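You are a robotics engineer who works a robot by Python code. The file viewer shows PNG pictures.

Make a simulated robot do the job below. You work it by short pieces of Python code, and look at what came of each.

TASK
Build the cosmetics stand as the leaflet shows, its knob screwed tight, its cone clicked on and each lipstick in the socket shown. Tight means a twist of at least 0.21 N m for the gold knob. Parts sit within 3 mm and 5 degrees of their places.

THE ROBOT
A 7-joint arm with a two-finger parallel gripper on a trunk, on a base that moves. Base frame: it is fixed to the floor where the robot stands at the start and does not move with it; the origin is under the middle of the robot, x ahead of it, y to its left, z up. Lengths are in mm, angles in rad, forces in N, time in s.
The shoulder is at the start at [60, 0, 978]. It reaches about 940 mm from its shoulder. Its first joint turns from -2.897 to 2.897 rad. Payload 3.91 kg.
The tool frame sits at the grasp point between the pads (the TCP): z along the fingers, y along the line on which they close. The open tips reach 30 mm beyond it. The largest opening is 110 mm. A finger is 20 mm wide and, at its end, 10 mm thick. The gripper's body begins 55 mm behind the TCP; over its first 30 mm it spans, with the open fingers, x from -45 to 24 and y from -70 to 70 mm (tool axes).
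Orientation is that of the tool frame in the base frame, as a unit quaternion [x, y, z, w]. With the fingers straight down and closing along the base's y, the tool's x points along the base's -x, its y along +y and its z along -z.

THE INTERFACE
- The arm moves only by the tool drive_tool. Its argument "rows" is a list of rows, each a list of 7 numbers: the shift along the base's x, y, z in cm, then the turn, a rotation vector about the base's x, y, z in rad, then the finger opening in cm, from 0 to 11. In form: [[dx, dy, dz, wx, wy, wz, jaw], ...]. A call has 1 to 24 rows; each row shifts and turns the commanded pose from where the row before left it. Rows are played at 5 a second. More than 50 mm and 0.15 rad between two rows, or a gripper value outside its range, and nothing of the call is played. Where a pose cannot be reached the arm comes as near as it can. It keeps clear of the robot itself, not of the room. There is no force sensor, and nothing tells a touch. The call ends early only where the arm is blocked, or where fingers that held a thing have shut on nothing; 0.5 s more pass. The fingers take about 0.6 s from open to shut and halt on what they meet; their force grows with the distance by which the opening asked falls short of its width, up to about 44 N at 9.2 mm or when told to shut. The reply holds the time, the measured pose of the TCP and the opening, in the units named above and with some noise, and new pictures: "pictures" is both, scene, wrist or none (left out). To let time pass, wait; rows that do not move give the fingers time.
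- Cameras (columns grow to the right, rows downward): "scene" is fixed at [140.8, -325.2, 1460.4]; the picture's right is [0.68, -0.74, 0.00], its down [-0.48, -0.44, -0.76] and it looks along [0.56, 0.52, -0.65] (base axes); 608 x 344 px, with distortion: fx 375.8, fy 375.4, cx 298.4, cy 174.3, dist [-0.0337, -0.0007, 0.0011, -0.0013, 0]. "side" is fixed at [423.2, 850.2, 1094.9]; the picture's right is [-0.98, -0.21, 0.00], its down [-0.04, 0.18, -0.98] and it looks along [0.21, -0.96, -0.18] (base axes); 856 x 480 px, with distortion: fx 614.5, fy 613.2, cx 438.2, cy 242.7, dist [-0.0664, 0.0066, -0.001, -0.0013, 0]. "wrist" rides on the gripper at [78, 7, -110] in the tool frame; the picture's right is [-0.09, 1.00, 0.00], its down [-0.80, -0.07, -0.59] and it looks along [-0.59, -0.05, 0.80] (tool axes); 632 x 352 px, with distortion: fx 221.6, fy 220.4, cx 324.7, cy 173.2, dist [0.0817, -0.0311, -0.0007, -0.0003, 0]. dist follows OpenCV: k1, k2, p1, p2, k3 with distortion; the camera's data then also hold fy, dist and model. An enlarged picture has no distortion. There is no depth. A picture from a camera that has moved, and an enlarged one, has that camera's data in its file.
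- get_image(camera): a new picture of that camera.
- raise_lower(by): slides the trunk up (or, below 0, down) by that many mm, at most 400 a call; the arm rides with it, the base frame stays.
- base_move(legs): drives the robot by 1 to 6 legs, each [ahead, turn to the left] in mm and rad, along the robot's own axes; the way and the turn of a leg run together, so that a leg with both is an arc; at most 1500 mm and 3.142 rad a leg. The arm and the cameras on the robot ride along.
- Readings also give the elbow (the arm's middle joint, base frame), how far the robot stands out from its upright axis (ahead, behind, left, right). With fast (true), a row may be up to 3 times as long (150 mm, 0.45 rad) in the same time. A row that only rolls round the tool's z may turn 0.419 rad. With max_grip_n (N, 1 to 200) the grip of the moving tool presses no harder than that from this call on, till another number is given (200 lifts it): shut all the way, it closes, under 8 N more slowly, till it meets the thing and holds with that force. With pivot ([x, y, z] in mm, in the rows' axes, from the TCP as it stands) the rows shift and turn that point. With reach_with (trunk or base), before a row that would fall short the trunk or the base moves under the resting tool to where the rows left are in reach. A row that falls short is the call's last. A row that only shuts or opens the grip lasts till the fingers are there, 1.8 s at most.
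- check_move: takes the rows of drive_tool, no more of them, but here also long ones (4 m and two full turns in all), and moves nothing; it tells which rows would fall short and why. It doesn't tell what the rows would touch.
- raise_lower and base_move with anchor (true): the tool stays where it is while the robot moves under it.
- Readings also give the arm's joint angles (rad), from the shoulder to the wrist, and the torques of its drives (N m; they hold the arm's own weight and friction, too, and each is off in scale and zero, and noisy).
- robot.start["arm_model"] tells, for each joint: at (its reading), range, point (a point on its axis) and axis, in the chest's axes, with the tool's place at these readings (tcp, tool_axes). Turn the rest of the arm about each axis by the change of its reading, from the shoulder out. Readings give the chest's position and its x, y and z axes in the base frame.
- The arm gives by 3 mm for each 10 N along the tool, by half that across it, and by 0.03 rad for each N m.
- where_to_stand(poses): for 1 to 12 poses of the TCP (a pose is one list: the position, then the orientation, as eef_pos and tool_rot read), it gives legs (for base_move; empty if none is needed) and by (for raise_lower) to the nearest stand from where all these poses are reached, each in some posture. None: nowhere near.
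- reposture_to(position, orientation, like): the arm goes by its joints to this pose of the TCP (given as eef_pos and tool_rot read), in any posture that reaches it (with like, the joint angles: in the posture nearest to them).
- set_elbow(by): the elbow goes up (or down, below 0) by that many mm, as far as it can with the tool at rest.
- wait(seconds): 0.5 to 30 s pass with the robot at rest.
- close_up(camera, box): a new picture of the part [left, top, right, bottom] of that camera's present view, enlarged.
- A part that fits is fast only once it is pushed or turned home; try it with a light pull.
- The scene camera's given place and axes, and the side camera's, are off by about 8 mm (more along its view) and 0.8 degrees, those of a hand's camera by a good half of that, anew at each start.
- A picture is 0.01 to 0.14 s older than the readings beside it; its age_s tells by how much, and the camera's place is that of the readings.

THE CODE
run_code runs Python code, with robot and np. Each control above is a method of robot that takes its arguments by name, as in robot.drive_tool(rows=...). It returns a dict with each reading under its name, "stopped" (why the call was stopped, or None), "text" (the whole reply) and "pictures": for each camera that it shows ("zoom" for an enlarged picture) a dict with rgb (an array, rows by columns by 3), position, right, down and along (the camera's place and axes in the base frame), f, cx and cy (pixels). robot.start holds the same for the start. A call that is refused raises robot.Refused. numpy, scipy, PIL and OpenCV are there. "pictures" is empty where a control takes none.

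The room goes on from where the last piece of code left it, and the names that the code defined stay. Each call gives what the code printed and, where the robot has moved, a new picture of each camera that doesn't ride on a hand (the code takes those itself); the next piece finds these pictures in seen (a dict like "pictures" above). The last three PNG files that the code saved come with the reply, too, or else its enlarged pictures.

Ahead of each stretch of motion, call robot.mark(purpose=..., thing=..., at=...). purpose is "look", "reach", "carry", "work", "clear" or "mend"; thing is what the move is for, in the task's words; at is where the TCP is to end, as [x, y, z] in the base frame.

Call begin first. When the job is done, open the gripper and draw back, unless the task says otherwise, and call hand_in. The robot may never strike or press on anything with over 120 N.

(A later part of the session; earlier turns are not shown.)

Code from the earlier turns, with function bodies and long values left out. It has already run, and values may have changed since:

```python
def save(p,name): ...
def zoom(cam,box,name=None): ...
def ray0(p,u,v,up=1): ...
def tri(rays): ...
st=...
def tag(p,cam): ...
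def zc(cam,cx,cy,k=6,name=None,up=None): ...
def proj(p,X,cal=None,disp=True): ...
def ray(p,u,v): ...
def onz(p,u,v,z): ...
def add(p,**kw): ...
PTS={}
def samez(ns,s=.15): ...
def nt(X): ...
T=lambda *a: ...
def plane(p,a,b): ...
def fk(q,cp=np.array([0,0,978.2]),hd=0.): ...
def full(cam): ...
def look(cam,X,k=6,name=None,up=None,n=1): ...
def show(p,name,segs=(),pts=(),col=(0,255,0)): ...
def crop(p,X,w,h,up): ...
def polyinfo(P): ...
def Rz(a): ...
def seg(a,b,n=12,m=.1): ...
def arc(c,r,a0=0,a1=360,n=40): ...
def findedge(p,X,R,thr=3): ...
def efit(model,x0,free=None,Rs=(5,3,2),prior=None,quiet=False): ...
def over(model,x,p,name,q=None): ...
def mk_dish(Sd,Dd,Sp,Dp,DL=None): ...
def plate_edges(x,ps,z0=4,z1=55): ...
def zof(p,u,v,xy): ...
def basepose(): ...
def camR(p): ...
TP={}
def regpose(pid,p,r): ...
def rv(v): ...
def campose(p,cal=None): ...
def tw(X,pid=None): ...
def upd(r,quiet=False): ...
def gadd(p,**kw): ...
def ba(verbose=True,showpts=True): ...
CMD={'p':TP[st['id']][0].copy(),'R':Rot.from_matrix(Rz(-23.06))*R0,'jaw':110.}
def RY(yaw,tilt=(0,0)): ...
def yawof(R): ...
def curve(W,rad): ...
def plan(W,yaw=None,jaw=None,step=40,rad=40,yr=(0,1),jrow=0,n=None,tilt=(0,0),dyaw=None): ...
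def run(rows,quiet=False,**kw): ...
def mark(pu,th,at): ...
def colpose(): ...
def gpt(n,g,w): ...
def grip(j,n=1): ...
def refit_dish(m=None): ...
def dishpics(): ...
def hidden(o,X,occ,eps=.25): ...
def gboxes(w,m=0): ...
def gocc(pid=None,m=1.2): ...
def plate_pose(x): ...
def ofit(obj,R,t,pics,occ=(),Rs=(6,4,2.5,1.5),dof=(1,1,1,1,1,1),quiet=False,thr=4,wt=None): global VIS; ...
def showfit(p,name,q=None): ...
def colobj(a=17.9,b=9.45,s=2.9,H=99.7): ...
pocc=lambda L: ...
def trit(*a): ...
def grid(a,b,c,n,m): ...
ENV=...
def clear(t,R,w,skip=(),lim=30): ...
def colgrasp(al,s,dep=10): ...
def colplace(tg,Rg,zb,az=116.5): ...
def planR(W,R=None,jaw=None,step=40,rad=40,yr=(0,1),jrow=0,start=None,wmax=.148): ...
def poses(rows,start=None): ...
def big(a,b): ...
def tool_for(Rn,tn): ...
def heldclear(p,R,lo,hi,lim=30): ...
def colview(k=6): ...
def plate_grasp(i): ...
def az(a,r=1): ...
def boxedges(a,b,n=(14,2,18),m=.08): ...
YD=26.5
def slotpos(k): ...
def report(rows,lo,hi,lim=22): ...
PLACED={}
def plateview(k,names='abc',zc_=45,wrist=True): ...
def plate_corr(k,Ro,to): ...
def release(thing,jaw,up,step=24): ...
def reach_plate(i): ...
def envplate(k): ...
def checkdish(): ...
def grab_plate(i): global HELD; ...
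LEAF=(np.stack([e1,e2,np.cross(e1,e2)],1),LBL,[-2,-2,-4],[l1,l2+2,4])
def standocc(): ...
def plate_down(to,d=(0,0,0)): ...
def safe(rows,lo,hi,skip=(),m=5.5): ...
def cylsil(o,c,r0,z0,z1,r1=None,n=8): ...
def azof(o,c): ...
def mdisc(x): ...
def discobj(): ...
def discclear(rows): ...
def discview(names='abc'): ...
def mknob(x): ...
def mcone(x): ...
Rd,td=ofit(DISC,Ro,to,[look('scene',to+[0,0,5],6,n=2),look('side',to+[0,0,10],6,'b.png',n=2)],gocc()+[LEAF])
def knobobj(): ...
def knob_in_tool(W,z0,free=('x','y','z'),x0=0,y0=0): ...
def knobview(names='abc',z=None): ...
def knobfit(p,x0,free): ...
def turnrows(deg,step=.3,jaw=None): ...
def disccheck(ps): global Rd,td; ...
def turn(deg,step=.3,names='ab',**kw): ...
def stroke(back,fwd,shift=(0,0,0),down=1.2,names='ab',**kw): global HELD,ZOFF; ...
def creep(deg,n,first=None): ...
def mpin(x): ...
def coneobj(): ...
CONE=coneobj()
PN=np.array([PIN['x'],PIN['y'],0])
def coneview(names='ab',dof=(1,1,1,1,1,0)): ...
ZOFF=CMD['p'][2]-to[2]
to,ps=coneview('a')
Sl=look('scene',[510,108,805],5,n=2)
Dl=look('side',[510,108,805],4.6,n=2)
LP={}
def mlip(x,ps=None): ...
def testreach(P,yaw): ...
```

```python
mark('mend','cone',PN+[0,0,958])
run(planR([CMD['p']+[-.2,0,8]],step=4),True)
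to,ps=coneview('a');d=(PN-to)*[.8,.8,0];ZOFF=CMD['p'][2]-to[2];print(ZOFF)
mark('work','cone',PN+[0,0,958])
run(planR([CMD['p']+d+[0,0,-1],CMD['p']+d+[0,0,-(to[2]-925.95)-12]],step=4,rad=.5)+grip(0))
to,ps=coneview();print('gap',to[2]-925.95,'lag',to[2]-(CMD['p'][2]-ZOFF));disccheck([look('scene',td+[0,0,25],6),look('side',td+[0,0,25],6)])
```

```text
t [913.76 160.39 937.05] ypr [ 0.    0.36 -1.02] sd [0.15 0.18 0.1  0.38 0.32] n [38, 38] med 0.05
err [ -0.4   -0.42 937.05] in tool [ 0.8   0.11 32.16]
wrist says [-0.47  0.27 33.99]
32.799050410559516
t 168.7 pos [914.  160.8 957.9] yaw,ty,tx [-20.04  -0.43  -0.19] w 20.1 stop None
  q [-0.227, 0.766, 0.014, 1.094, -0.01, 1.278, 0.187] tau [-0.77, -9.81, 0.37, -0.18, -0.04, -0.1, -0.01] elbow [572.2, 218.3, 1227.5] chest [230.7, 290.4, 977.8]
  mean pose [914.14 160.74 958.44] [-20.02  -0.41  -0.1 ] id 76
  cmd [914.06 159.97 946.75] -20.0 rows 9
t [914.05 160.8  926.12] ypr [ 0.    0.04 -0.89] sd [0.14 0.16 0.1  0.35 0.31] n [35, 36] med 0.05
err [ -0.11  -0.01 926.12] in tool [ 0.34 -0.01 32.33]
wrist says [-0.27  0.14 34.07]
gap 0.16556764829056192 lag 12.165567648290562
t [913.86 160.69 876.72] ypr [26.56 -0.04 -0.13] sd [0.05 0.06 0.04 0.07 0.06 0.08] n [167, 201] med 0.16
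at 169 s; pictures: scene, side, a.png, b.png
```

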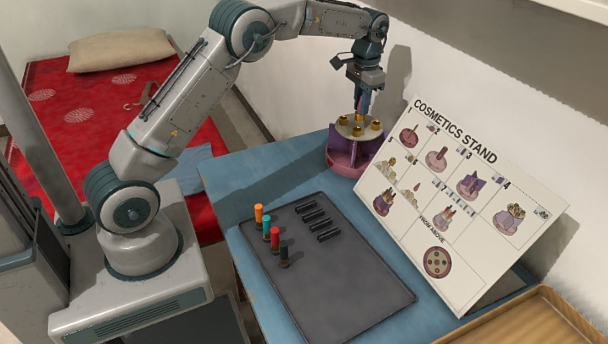

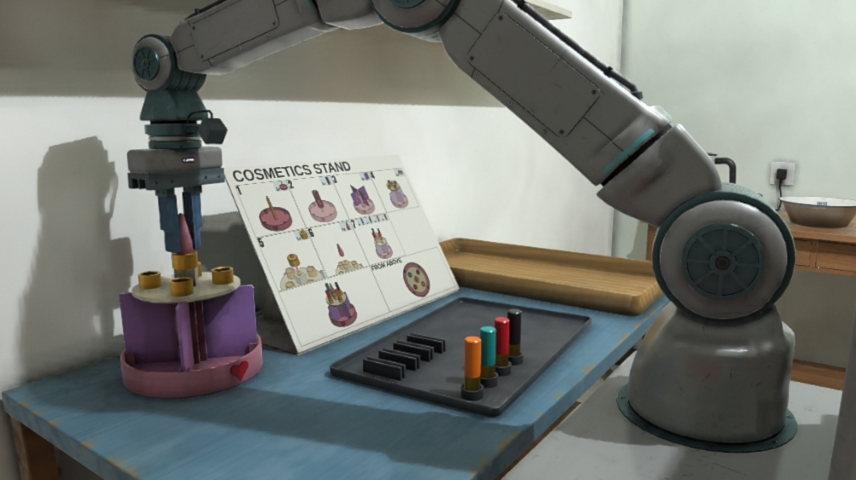

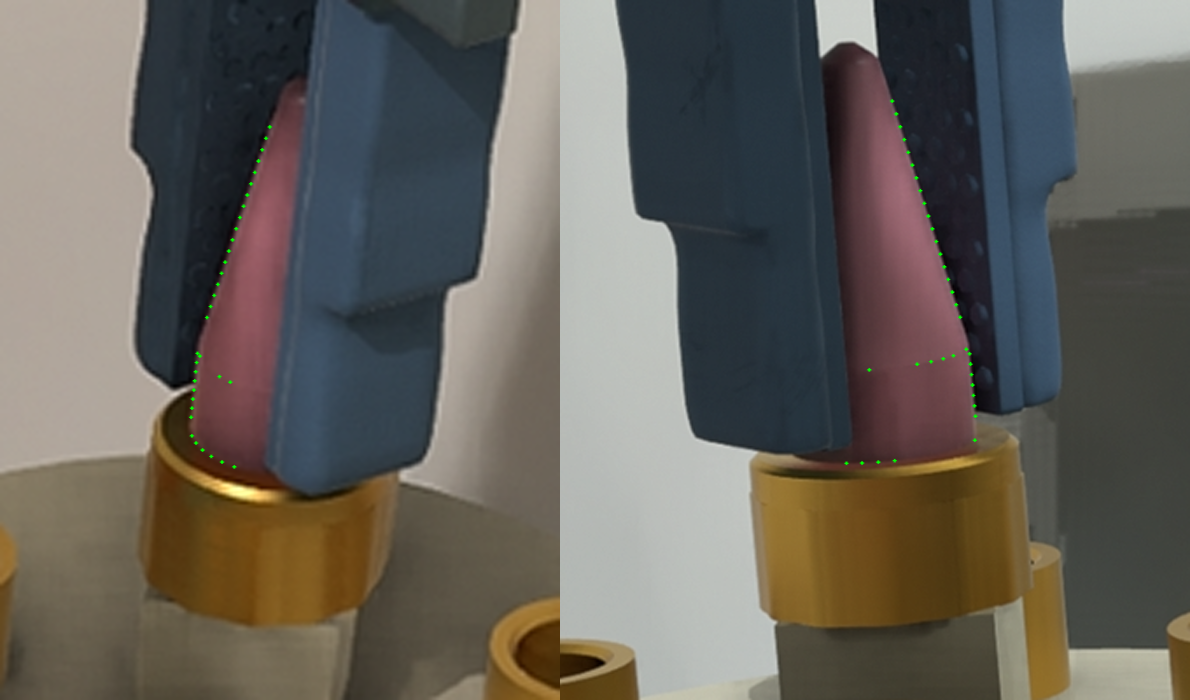

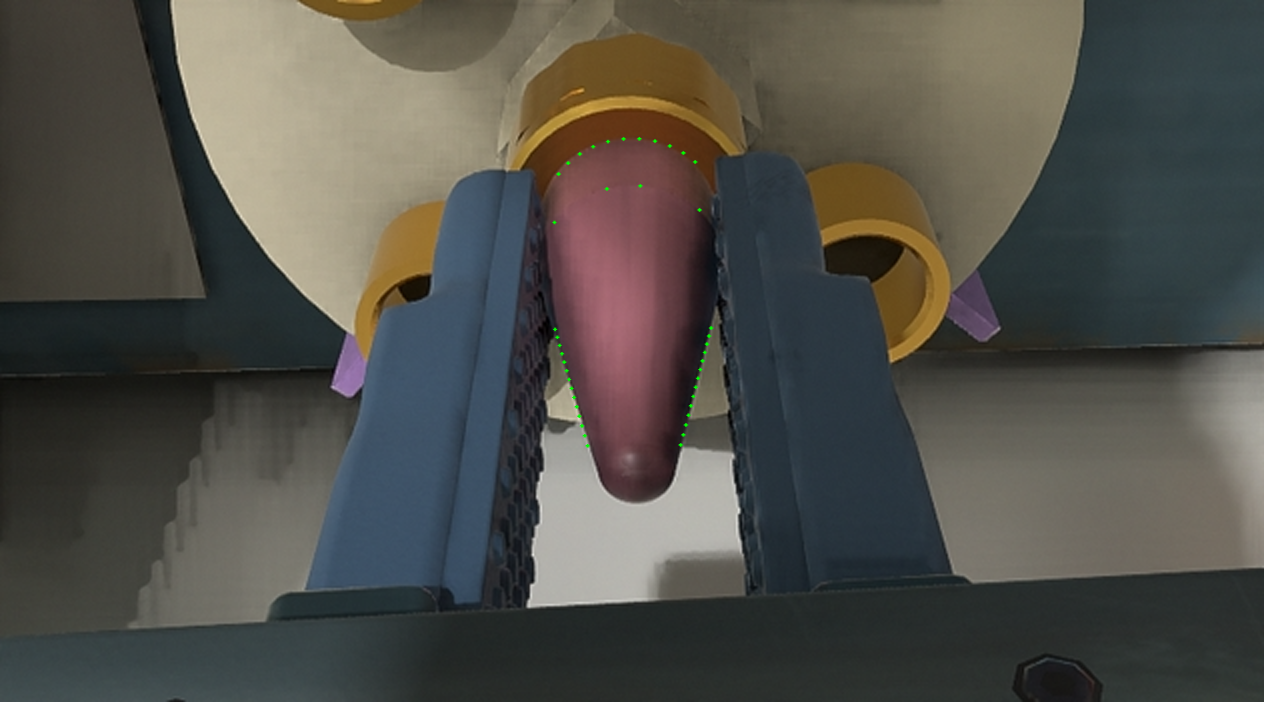

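```python
dz=960.5-CMD['p'][2];w=np.array([3.5,4,3,1.7,1,.55]);w=w/w.sum()*dz
run([[0,0,float(x/10),0,0,0,0] for x in w]+grip(0,2))
to,ps=coneview('a');print('gap',to[2]-925.95,'lag',to[2]-(CMD['p'][2]-ZOFF))
```

```text
t 170.4 pos [914.2 160.6 957.9] yaw,ty,tx [-19.92   0.13  -0.09] w 20.1 stop None
  q [-0.227, 0.764, 0.014, 1.091, -0.01, 1.286, 0.185] tau [-0.08, -26.94, 0.34, -11.2, 0.05, -0.25, -0.1] elbow [572.2, 218.3, 1227.5] chest [232.1, 291.8, 978.9]
  mean pose [914.09 161.24 959.03] [-19.97   0.11  -0.02] id 77
  cmd [914.06 159.97 960.5 ] -20.0 rows 8
t [914.08 160.8  926.12] ypr [ 0.    0.24 -0.57] sd [0.21 0.19 0.09 0.39 0.41] n [35, 34] med 0.04
err [ -0.08  -0.01 926.12] in tool [-0.2  -0.38 32.91]
wrist says [-0.3   0.14 33.8 ]
gap 0.17367067854797824 lag -1.5772789108925735
at 170 s; pictures: scene, side, a.png
```

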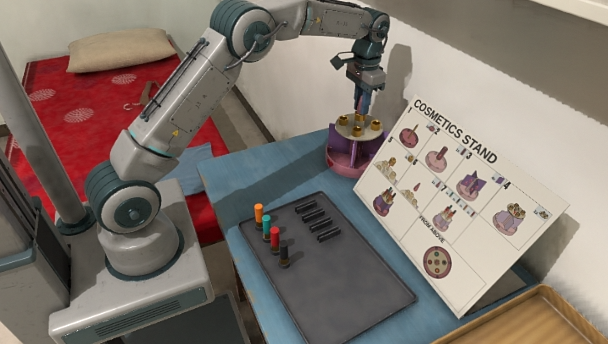

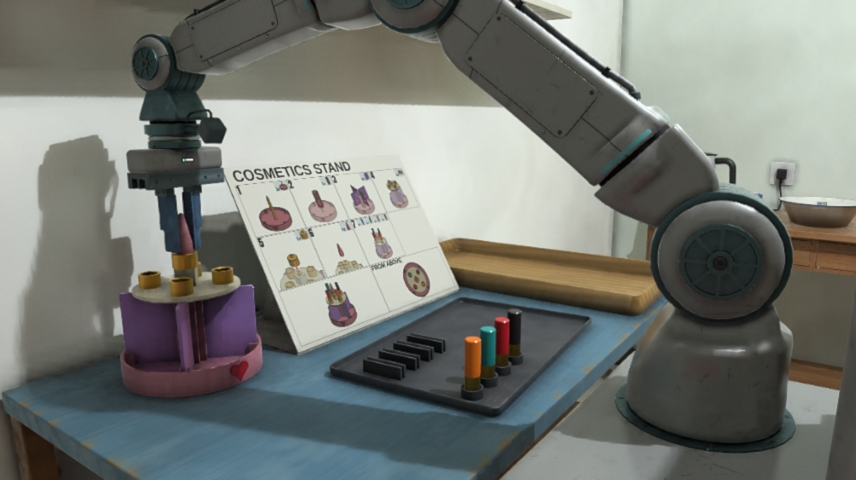

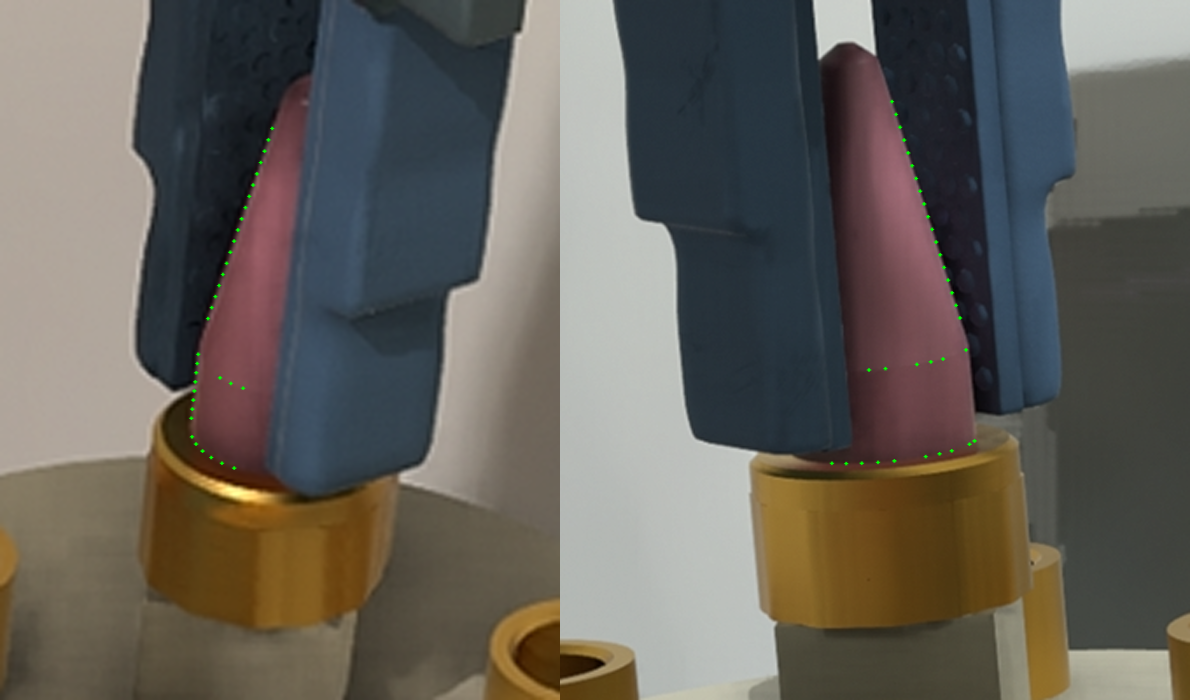

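```python
e=CMD['p']+az(160,42)+[0,0,16];mark('clear','cone',e)
CMD['jaw']=36;rows=[[0,0,-.13,0,0,0,0]]+grip(36)+planR([e],step=22,start=(CMD['p']-[0,0,1.3],CMD['R']));run(rows,True)
ENV['cone']=np.concatenate([arc(PN+[0,0,926+z],min(11,11-(z-12)*.195),n=16) for z in np.linspace(0,52,14)])
Rco,tco=ofit(CONE,np.eye(3),PN+[0,0,926.1],[look('scene',PN+[0,0,945],6,n=2),look('side',PN+[0,0,945],6,'b.png',n=2)],gocc(),dof=(1,1,1,1,1,0),Rs=(4,2,1.5))
def lipobj():
    c=np.zeros(3)
    def edges(o):
        a=azof(o,c)
        return cylsil(o,c[:2],9.35,1.5,27,n=12)+cylsil(o,c[:2],9.6,28,72,n=18)+[arc([0,0,27.7],9.6,a-70,a+70,14),arc([0,0,73.7],8.5,a+125,a+235,10)]
    return dict(boxes=[],edges=edges)
LIP=lipobj();SOCK={'black':YD-90,'teal':YD,'red':YD+90,'orange':YD+180};OFF=np.array([.5,1.3,0])
def lipgrasp(n): return np.array([LP[n]['x'],LP[n]['y'],843.])
def lipcheck(n):
    g=lipgrasp(n);W=look('wrist',g-[0,0,30],2.6);_,tk=ofit(LIP,np.eye(3),np.r_[g[:2],764.3],[W],gocc(),dof=(1,1,0,0,0,0));t,R=TP[st['id']];print('in tool',(tk+[0,0,60]-t)@R);showfit(W,'a.png');return tk+[0,0,60]-t
g=lipgrasp('black');mark('reach','black lipstick',g)
rows=planR([[g[0],g[1],945],g-OFF+[0,0,50]],RY(-63.3),jaw=32,jrow=3,rad=50,step=38,yr=(.15,.9))
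safe(rows,None,None);run(rows)
upd(robot.raise_lower(by=-50));CMD['p']=CMD['p']-[0,0,50]
lipcheck('black')
```

```text
t [913.9  160.94 926.16] ypr [ 0.   -0.01  0.07] sd [0.18 0.22 0.09 0.47 0.44] n [40, 44] med 0.07
16 {'g:cone': 27.4, 'g:black': 26.5, 'g:red': 27.5} every row is in reach
t 175.5 pos [489.5  48.5 892. ] yaw,ty,tx [-63.6    0.12  -0.19] w 32.1 stop None
  q [0.117, 0.059, -0.307, 2.447, 0.024, 0.637, 0.265] tau [-0.13, -8.92, -0.07, -6.08, -0.07, -0.05, -0.06] elbow [333.6, 226.6, 1355.1] chest [231.9, 291.8, 979.0]
  mean pose [490.34  48.67 892.2 ] [-63.62   0.1   -0.19] id 79
  cmd [490.24  46.71 893.  ] -63.3 rows 16
t 176.7 pos [492.7  48.7 842.8] yaw,ty,tx [-63.5    0.08  -0.35] w 32.1 stop None
  q [0.101, 0.061, -0.323, 2.445, 0.026, 0.637, 0.262] tau [0.11, -8.24, -0.25, -5.9, 0.11, -0.06, -0.1] elbow [332.4, 228.9, 1304.4] chest [230.9, 290.9, 927.9]
  mean pose [491.95  48.78 842.68] [-63.54   0.04  -0.28] id 80
t [492.04  48.18 764.3 ] ypr [ 0.  0. -0.] sd [0.06 0.09] n [72] med 0.15
in tool [-0.5  -0.14 18.38]
at 177 s; pictures: scene, side, b.png, a.png
```

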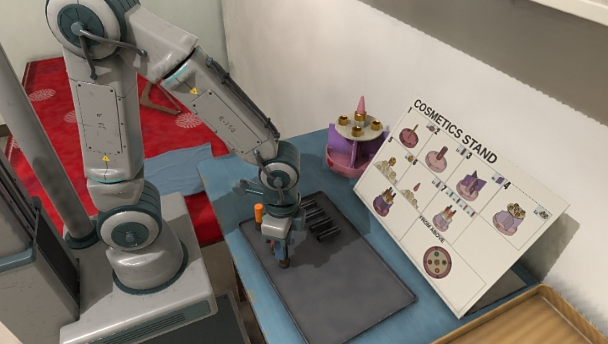

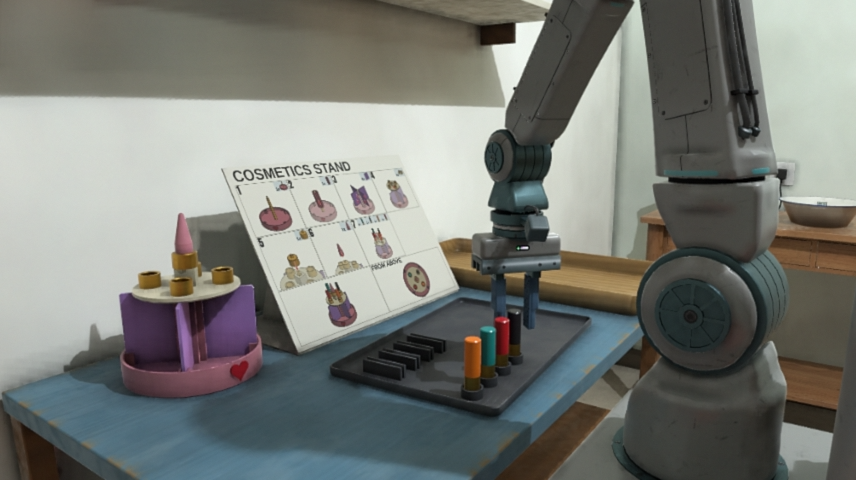

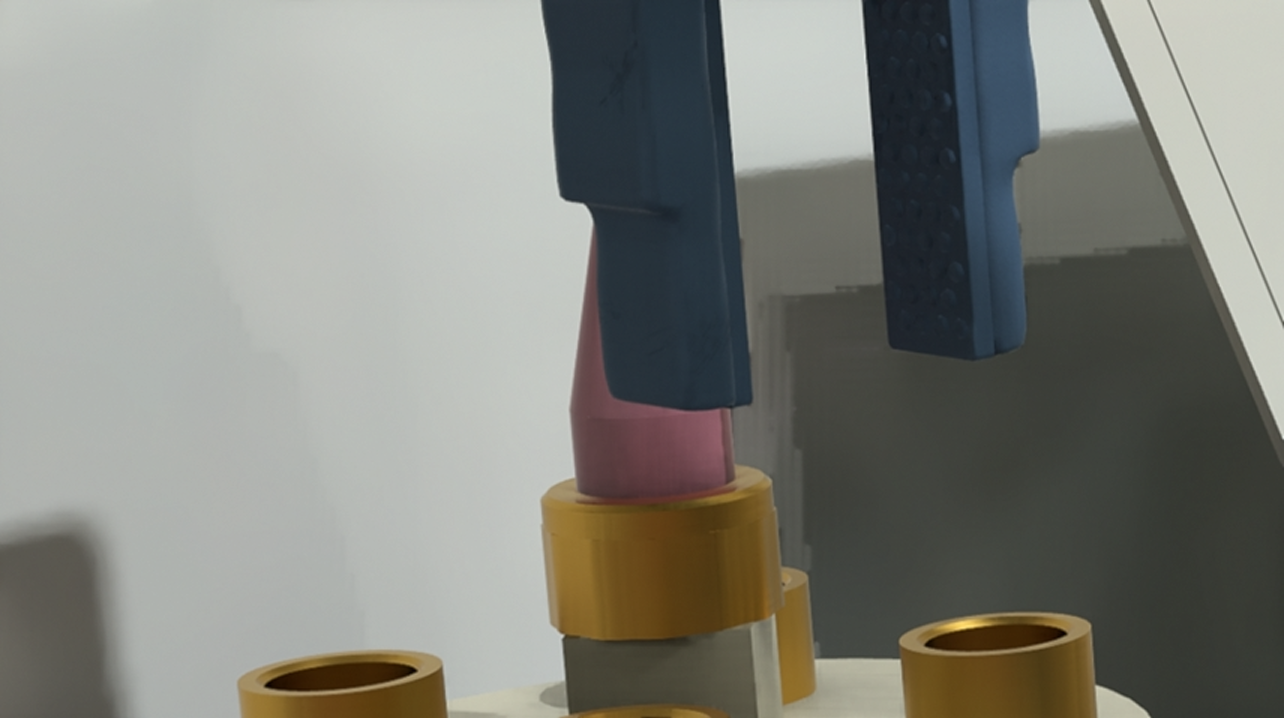

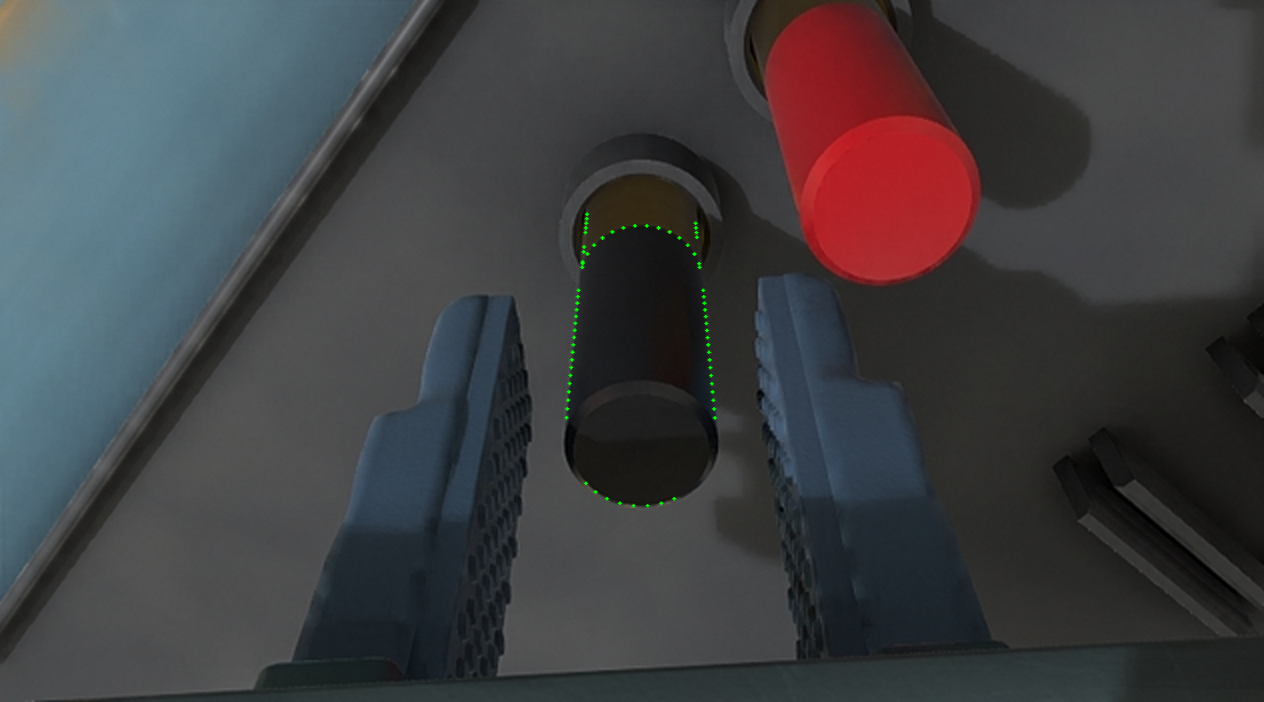

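```python
ps=full('scene');pd=full('side')
show(ps,'a.png');show(pd,'b.png')
```

```text
at 177 s; pictures: a.png, b.png
```

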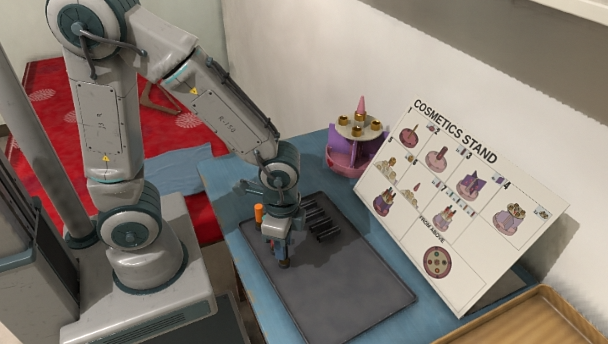

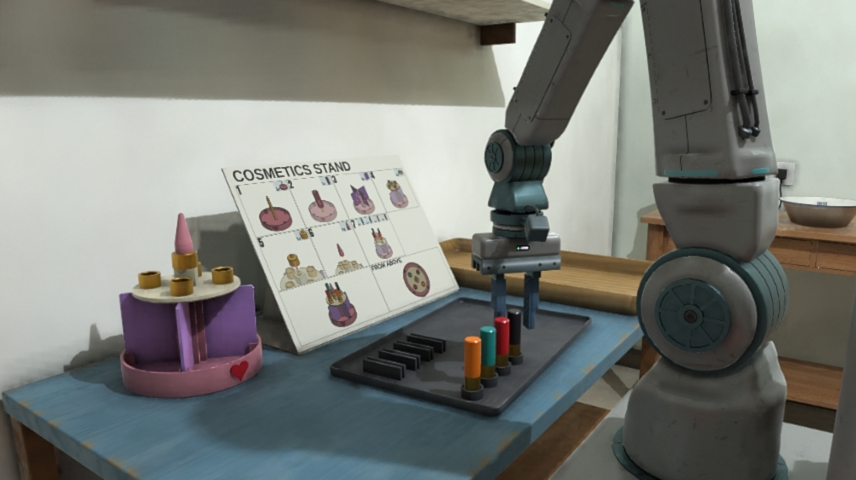

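```python
z1=zc('scene',436,262,6,'a.png',2);z2=zc('side',416,279,6,'b.png',1.5);z3=zc('side',340,305,6,'c.png',1.5)
```

```text
at 177 s; pictures: a.png, b.png, c.png
```

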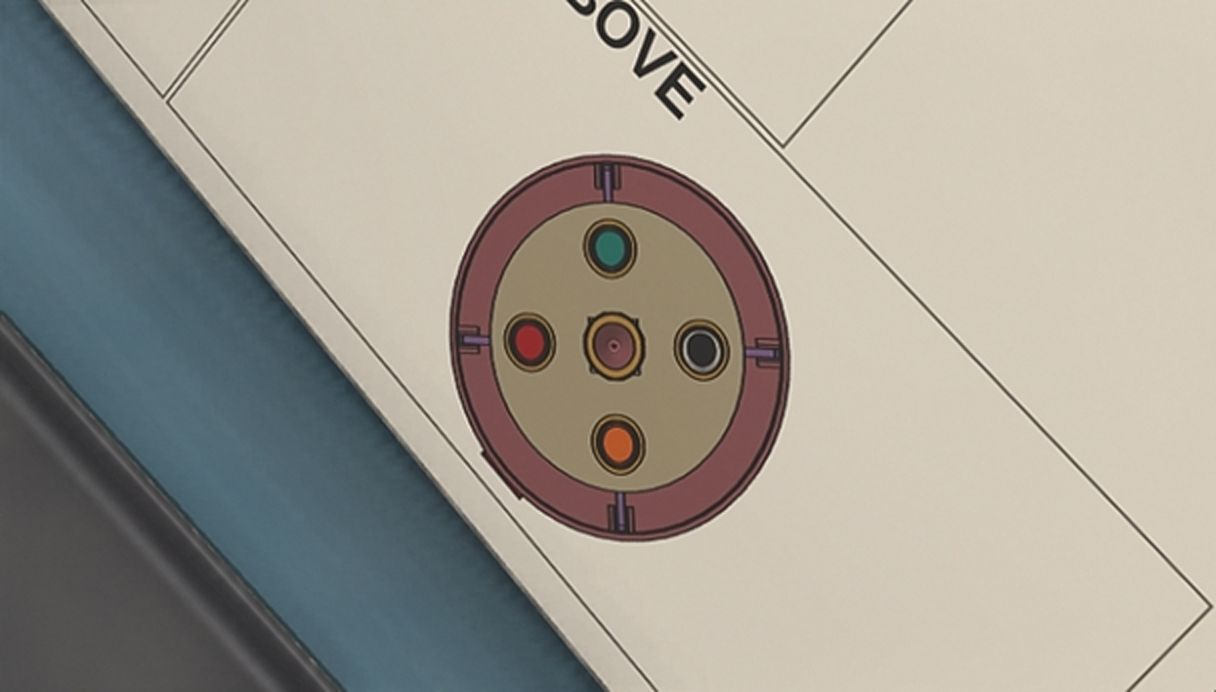

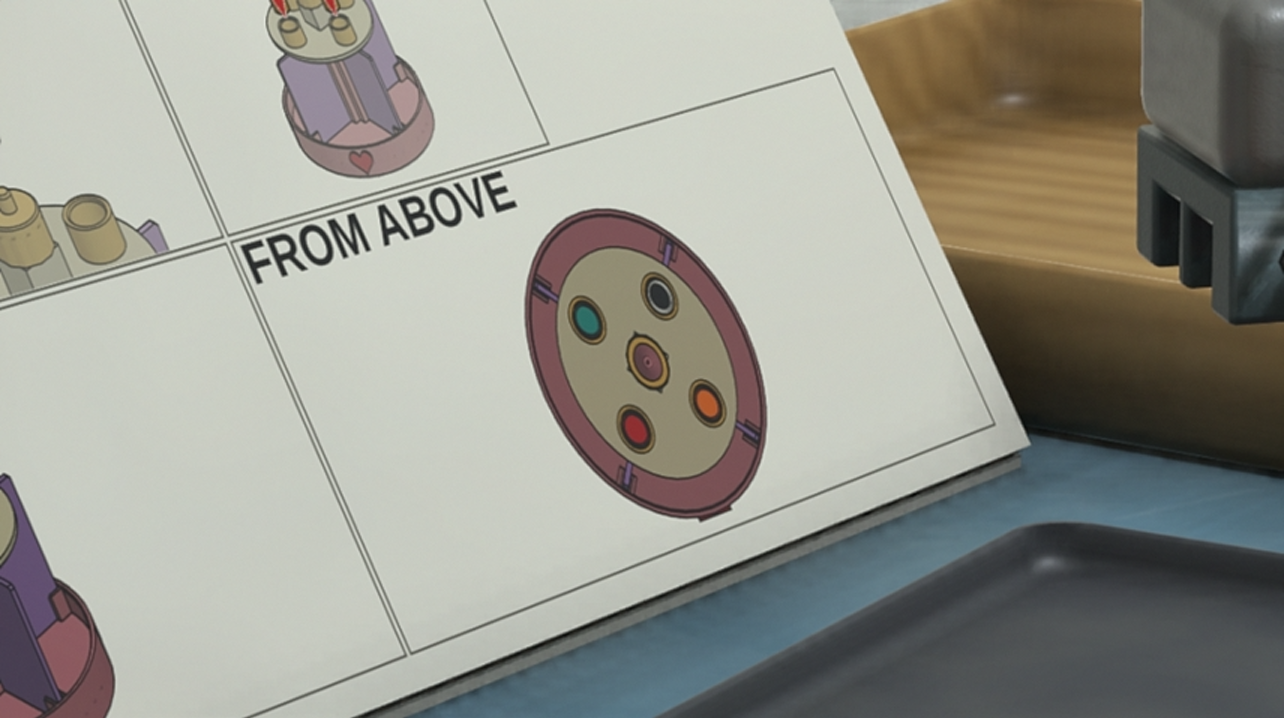

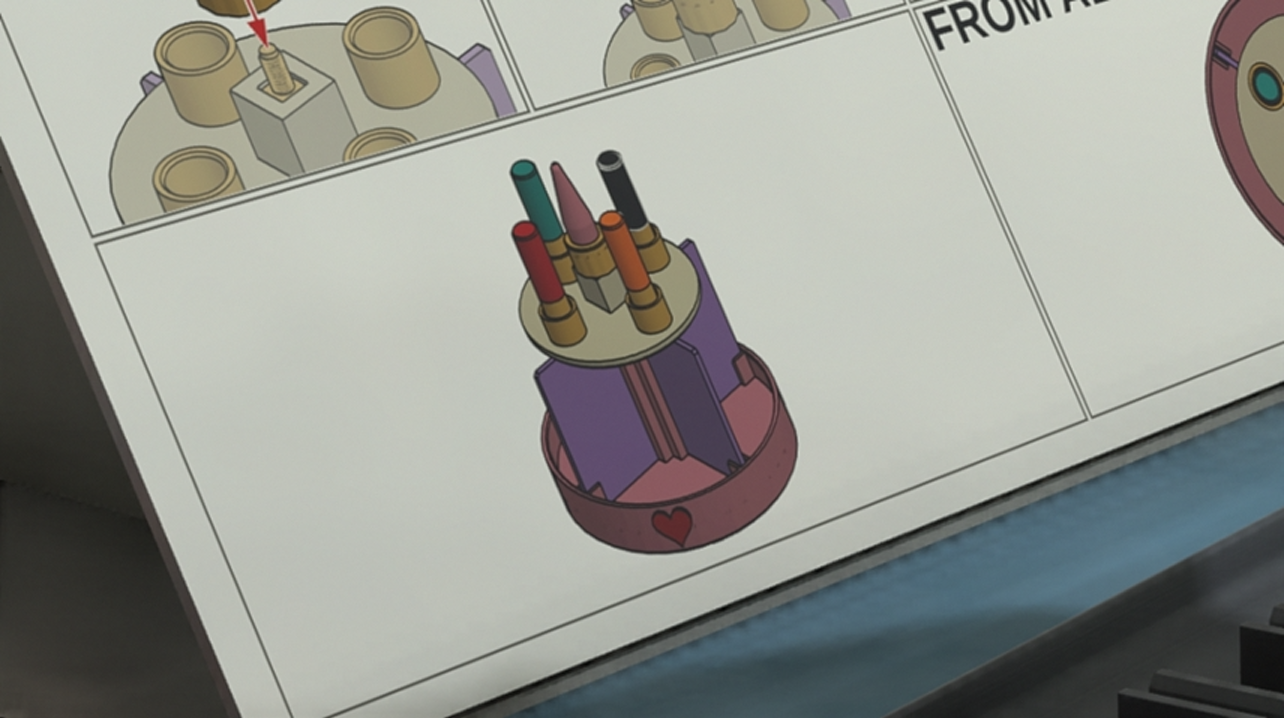

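```python
ENVL={n:ENV[n] for n in SOCK}
ENV.pop('black')
Rc=CMD['R'].as_matrix()
HELD=(Rc.T@np.eye(3), Rc.T@np.array([0,0,-78.5]))
LO,HI=[-9.6,-9.6,0],[9.6,9.6,73.7]
def sock(n): return np.r_[td[:2],0]+az(SOCK[n],46)
def hoverp(n): return sock(n)+[0,0,984]-np.array(OFF)
h=hoverp('black');print(h)
p=CMD['p']
W=[p+[0,0,60],np.array([800,135,1005.]),np.r_[h[:2],1000],h]
rows=planR(W,rad=[30,80,14],step=45)
for (pp,R) in poses(rows): print(pp.round(1))
try: safe(rows,LO,HI,skip=('h:disc',))
except AssertionError: print('unsafe')
print(clear(h-[0,0,24],Rc,30,lim=40))
```

```text
[933.89 118.22 984.  ]
[490.2  46.7 847.2]
[490.2  46.7 863.9]
[494.2  47.8 892.7]
[524.2  56.4 914.2]
[564.6  67.9 927.5]
[605.2  79.5 940.9]
[645.8  91.1 954.2]
[686.5 102.6 967.6]
[727.1 114.2 981. ]
[768.7 123.8 992.6]
[ 812.1  128.6 1000.2]
[ 855.9  127.8 1002.7]
[ 894.9  123.1 1001.5]
[ 924.   119.5 1000. ]
[933.8 118.2 988.2]
[933.9 118.2 984. ]
16 {'g:red': 10.9, 'h:red': 14.8, 'h:disc': 5.5, 'g:cone': 12.0, 'h:post': 29.6, 'h:knob': 14.7, 'h:cone': 19.0, 'g:wall': 17.9} every row is in reach
{'wall': ('wrist', 17.9), 'disc': ('tip+', 30.0), 'knob': ('tip+', 24.0), 'cone': ('tip+', 27.9)}
at 177 s; pictures: scene, side
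```

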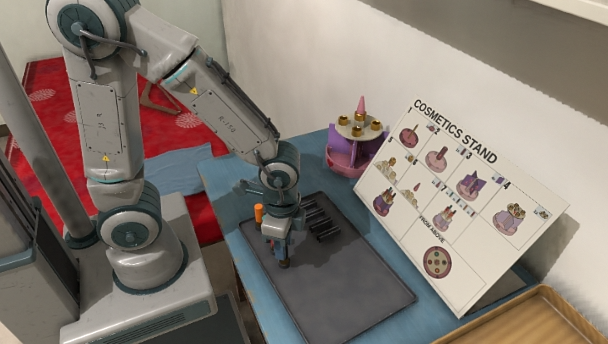

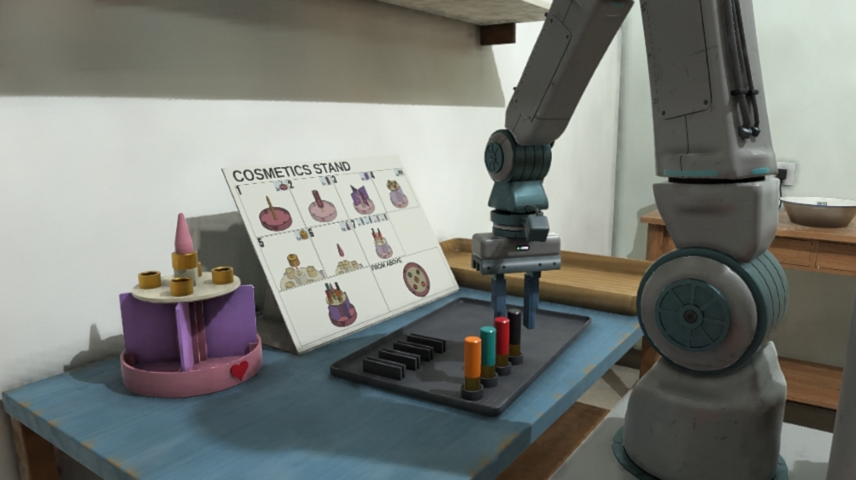

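```python
r=run(grip(0));print(st['w'])
assert 14<st['w']<21
mark('carry','black lipstick',sock('black')+[0,0,960.5])
rows=planR(W,rad=[30,80,14],step=42)
r=run(rows+grip(0));print(st['w'])
def heldfit(n):
    t,R=TP[st['id']];X=t-[0,0,60]
    a=look('scene',X,6,n=2);b=look('side',X,6,n=2)
    occ=gocc()+[LEAF,(np.eye(3),td,[-16,-16,0],[16,16,55]),(np.eye(3),td,[-8,-8,55],[8,8,100])]+[(np.eye(3),sock(m)+[0,0,881.9],[-10,-10,0],[10,10,74]) for m in PLACED]
    Rk,tk=ofit(LIP,np.eye(3),t-[0,0,78.5],[a,b],occ,dof=(1,1,1,1,1,0))
    print('bottom - socket',(tk-sock(n)).round(2),'axis',Rk[:,2].round(4))
    showfit(a,'a.png');showfit(b,'b.png');return Rk,tk,a,b
PLACED=[]
Rk,tk,a,b=heldfit('black')
w=look('wrist',sock('black')+[0,0,905],2.6,'c.png')
```

```text
t 177.3 pos [492.7  48.8 842.7] yaw,ty,tx [-63.5    0.08  -0.35] w 17.9 stop None
  q [0.101, 0.063, -0.323, 2.445, 0.026, 0.635, 0.262] tau [0.17, -8.78, 0.12, -6.3, 0.01, 0.0, -0.04] elbow [332.4, 228.9, 1304.4] chest [230.9, 290.9, 927.9]
  mean pose [491.89  48.83 842.57] [-63.54   0.05  -0.27] id 81
  cmd [490.24  46.71 843.  ] -63.3 rows 1
17.9
t 181.3 pos [932.9 120.  982.7] yaw,ty,tx [-63.5    0.08  -0.35] w 17.9 stop None
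  q [-0.201, 0.864, -0.059, 0.702, 0.04, 1.578, 0.869] tau [0.0, -25.1, -0.04, -8.48, -0.02, -0.03, -0.04] elbow [592.8, 199.8, 1148.1] chest [231.0, 291.0, 927.9]
  mean pose [933.04 120.57 982.71] [-63.53   0.06  -0.31] id 82
  cmd [933.89 118.22 984.  ] -63.3 rows 18
17.9
t [932.95 120.02 904.42] ypr [-0.    0.73  0.1 ] sd [0.62 0.39 0.16 0.78 1.02] n [41, 16] med 0.1
bottom - socket [ -1.44   0.51 904.42] axis [ 0.01 -0.    1.  ]
at 181 s; pictures: scene, side, a.png, b.png, c.png
```

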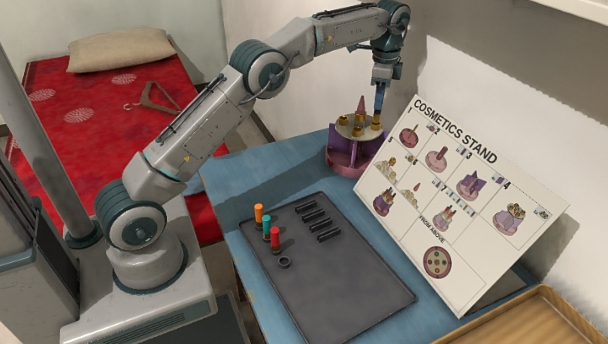

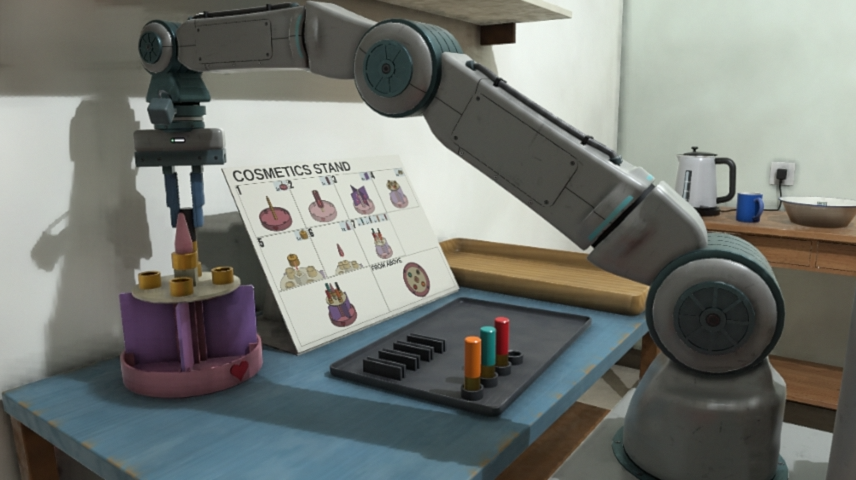

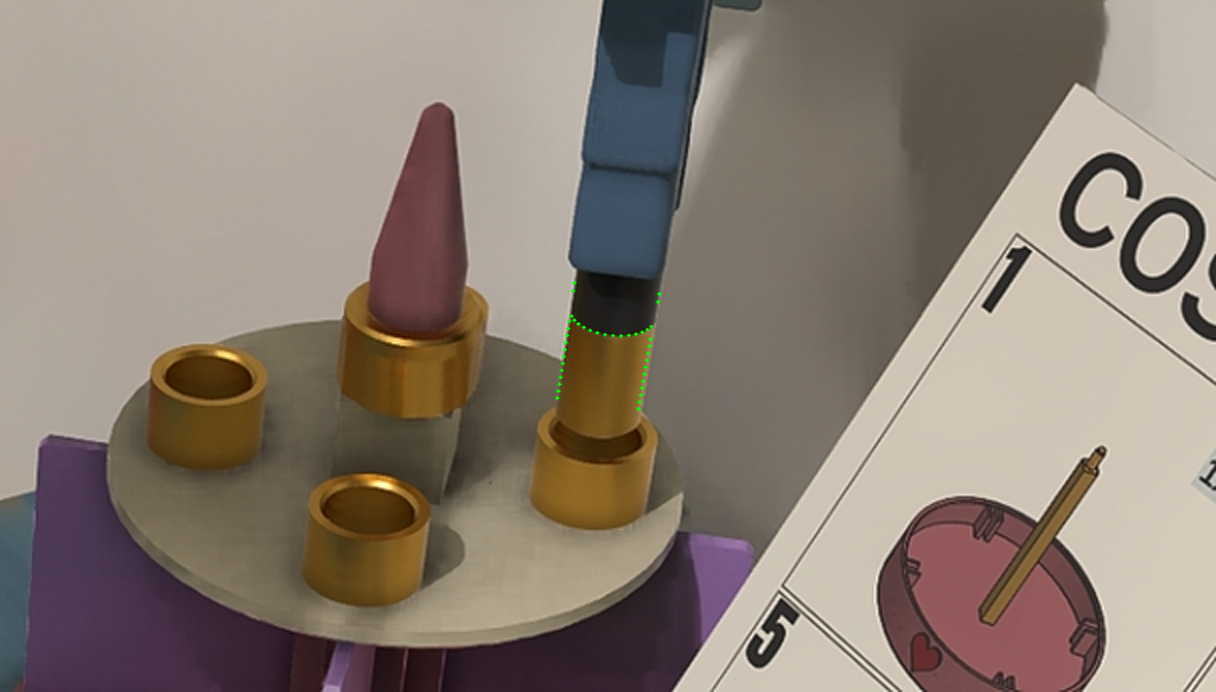

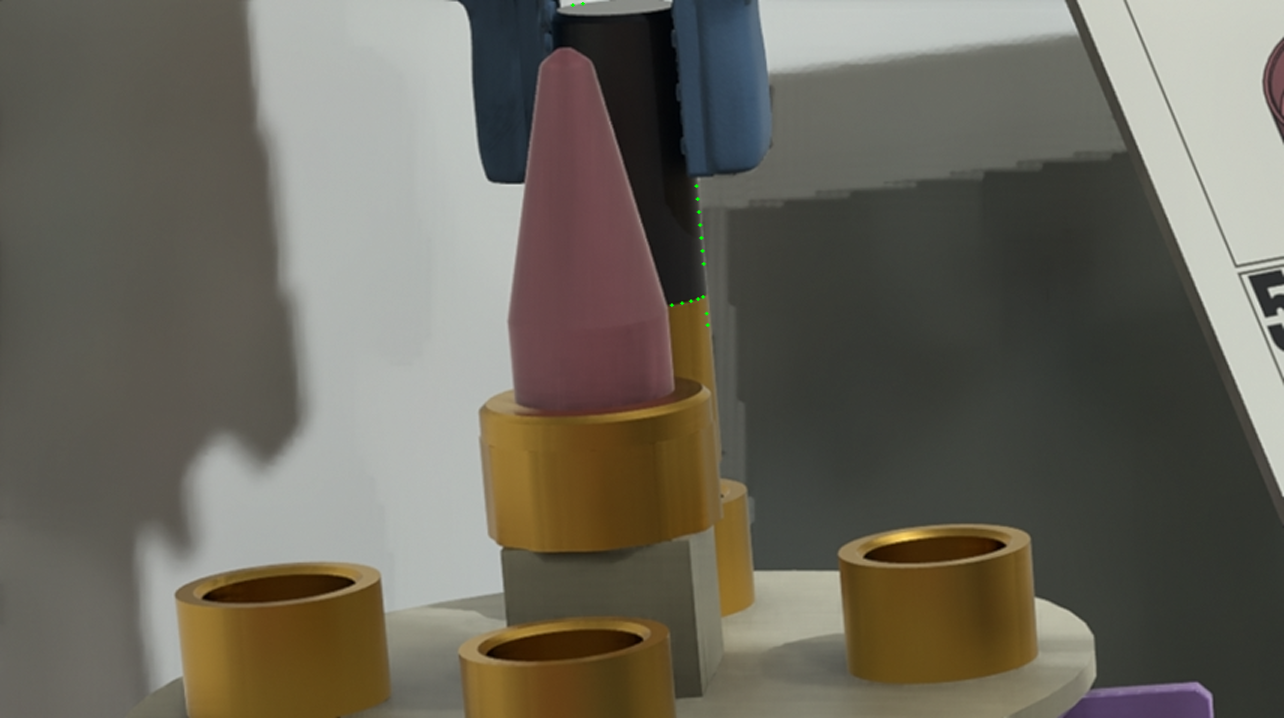

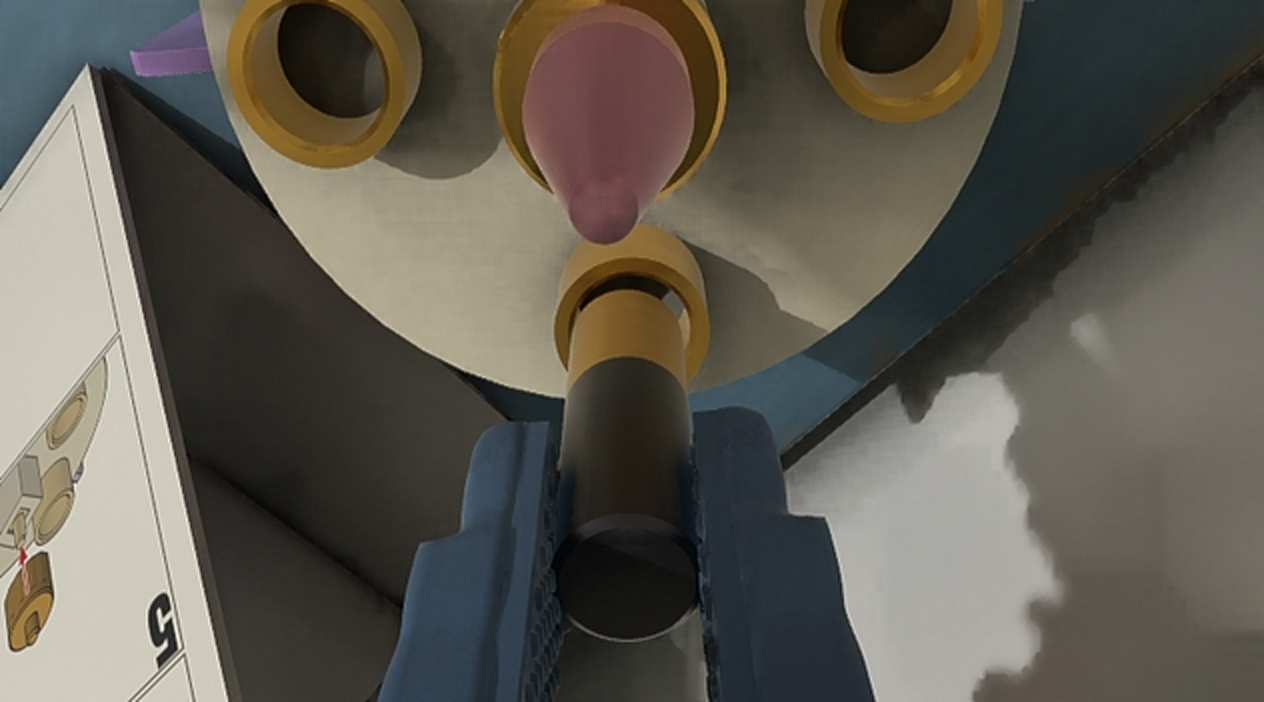

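```python
def lower(dxy,dz):
    p=CMD['p'];d=np.r_[dxy,0]
    rows=[[d[0]/10,d[1]/10,-.15,0,0,0,0]]+planR([p+d+[0,0,-dz]],step=6,start=(p+d+[0,0,-1.5],CMD['R']))
    return run([[float(v) for v in q] for q in rows])
r=lower([1.3,-0.5],22.6)
Rk,tk,a,b=heldfit('black')
w=look('wrist',sock('black')+[0,0,905],2.6,'c.png')
```

```text
t 182.8 pos [935.7 119.8 960.4] yaw,ty,tx [-63.5    0.32  -0.07] w 17.9 stop None
  q [-0.201, 0.871, -0.058, 0.75, 0.042, 1.527, 0.867] tau [0.48, -25.42, -0.8, -9.16, -0.25, -0.54, -0.1] elbow [593.3, 205.8, 1143.8] chest [230.7, 291.1, 927.9]
  mean pose [935.14 119.67 960.65] [-63.47   0.34  -0.11] id 83
  cmd [935.19 117.72 961.4 ] -63.3 rows 6
t [917.41 109.38 896.14] ypr [-0.   -1.95  1.23] sd [14.38  8.08 10.76  2.87  5.11] n [35] med 0.13
bottom - socket [-16.98 -10.14 896.14] axis [-0.03 -0.02  1.  ]
at 183 s; pictures: scene, side, a.png, b.png, c.png
```

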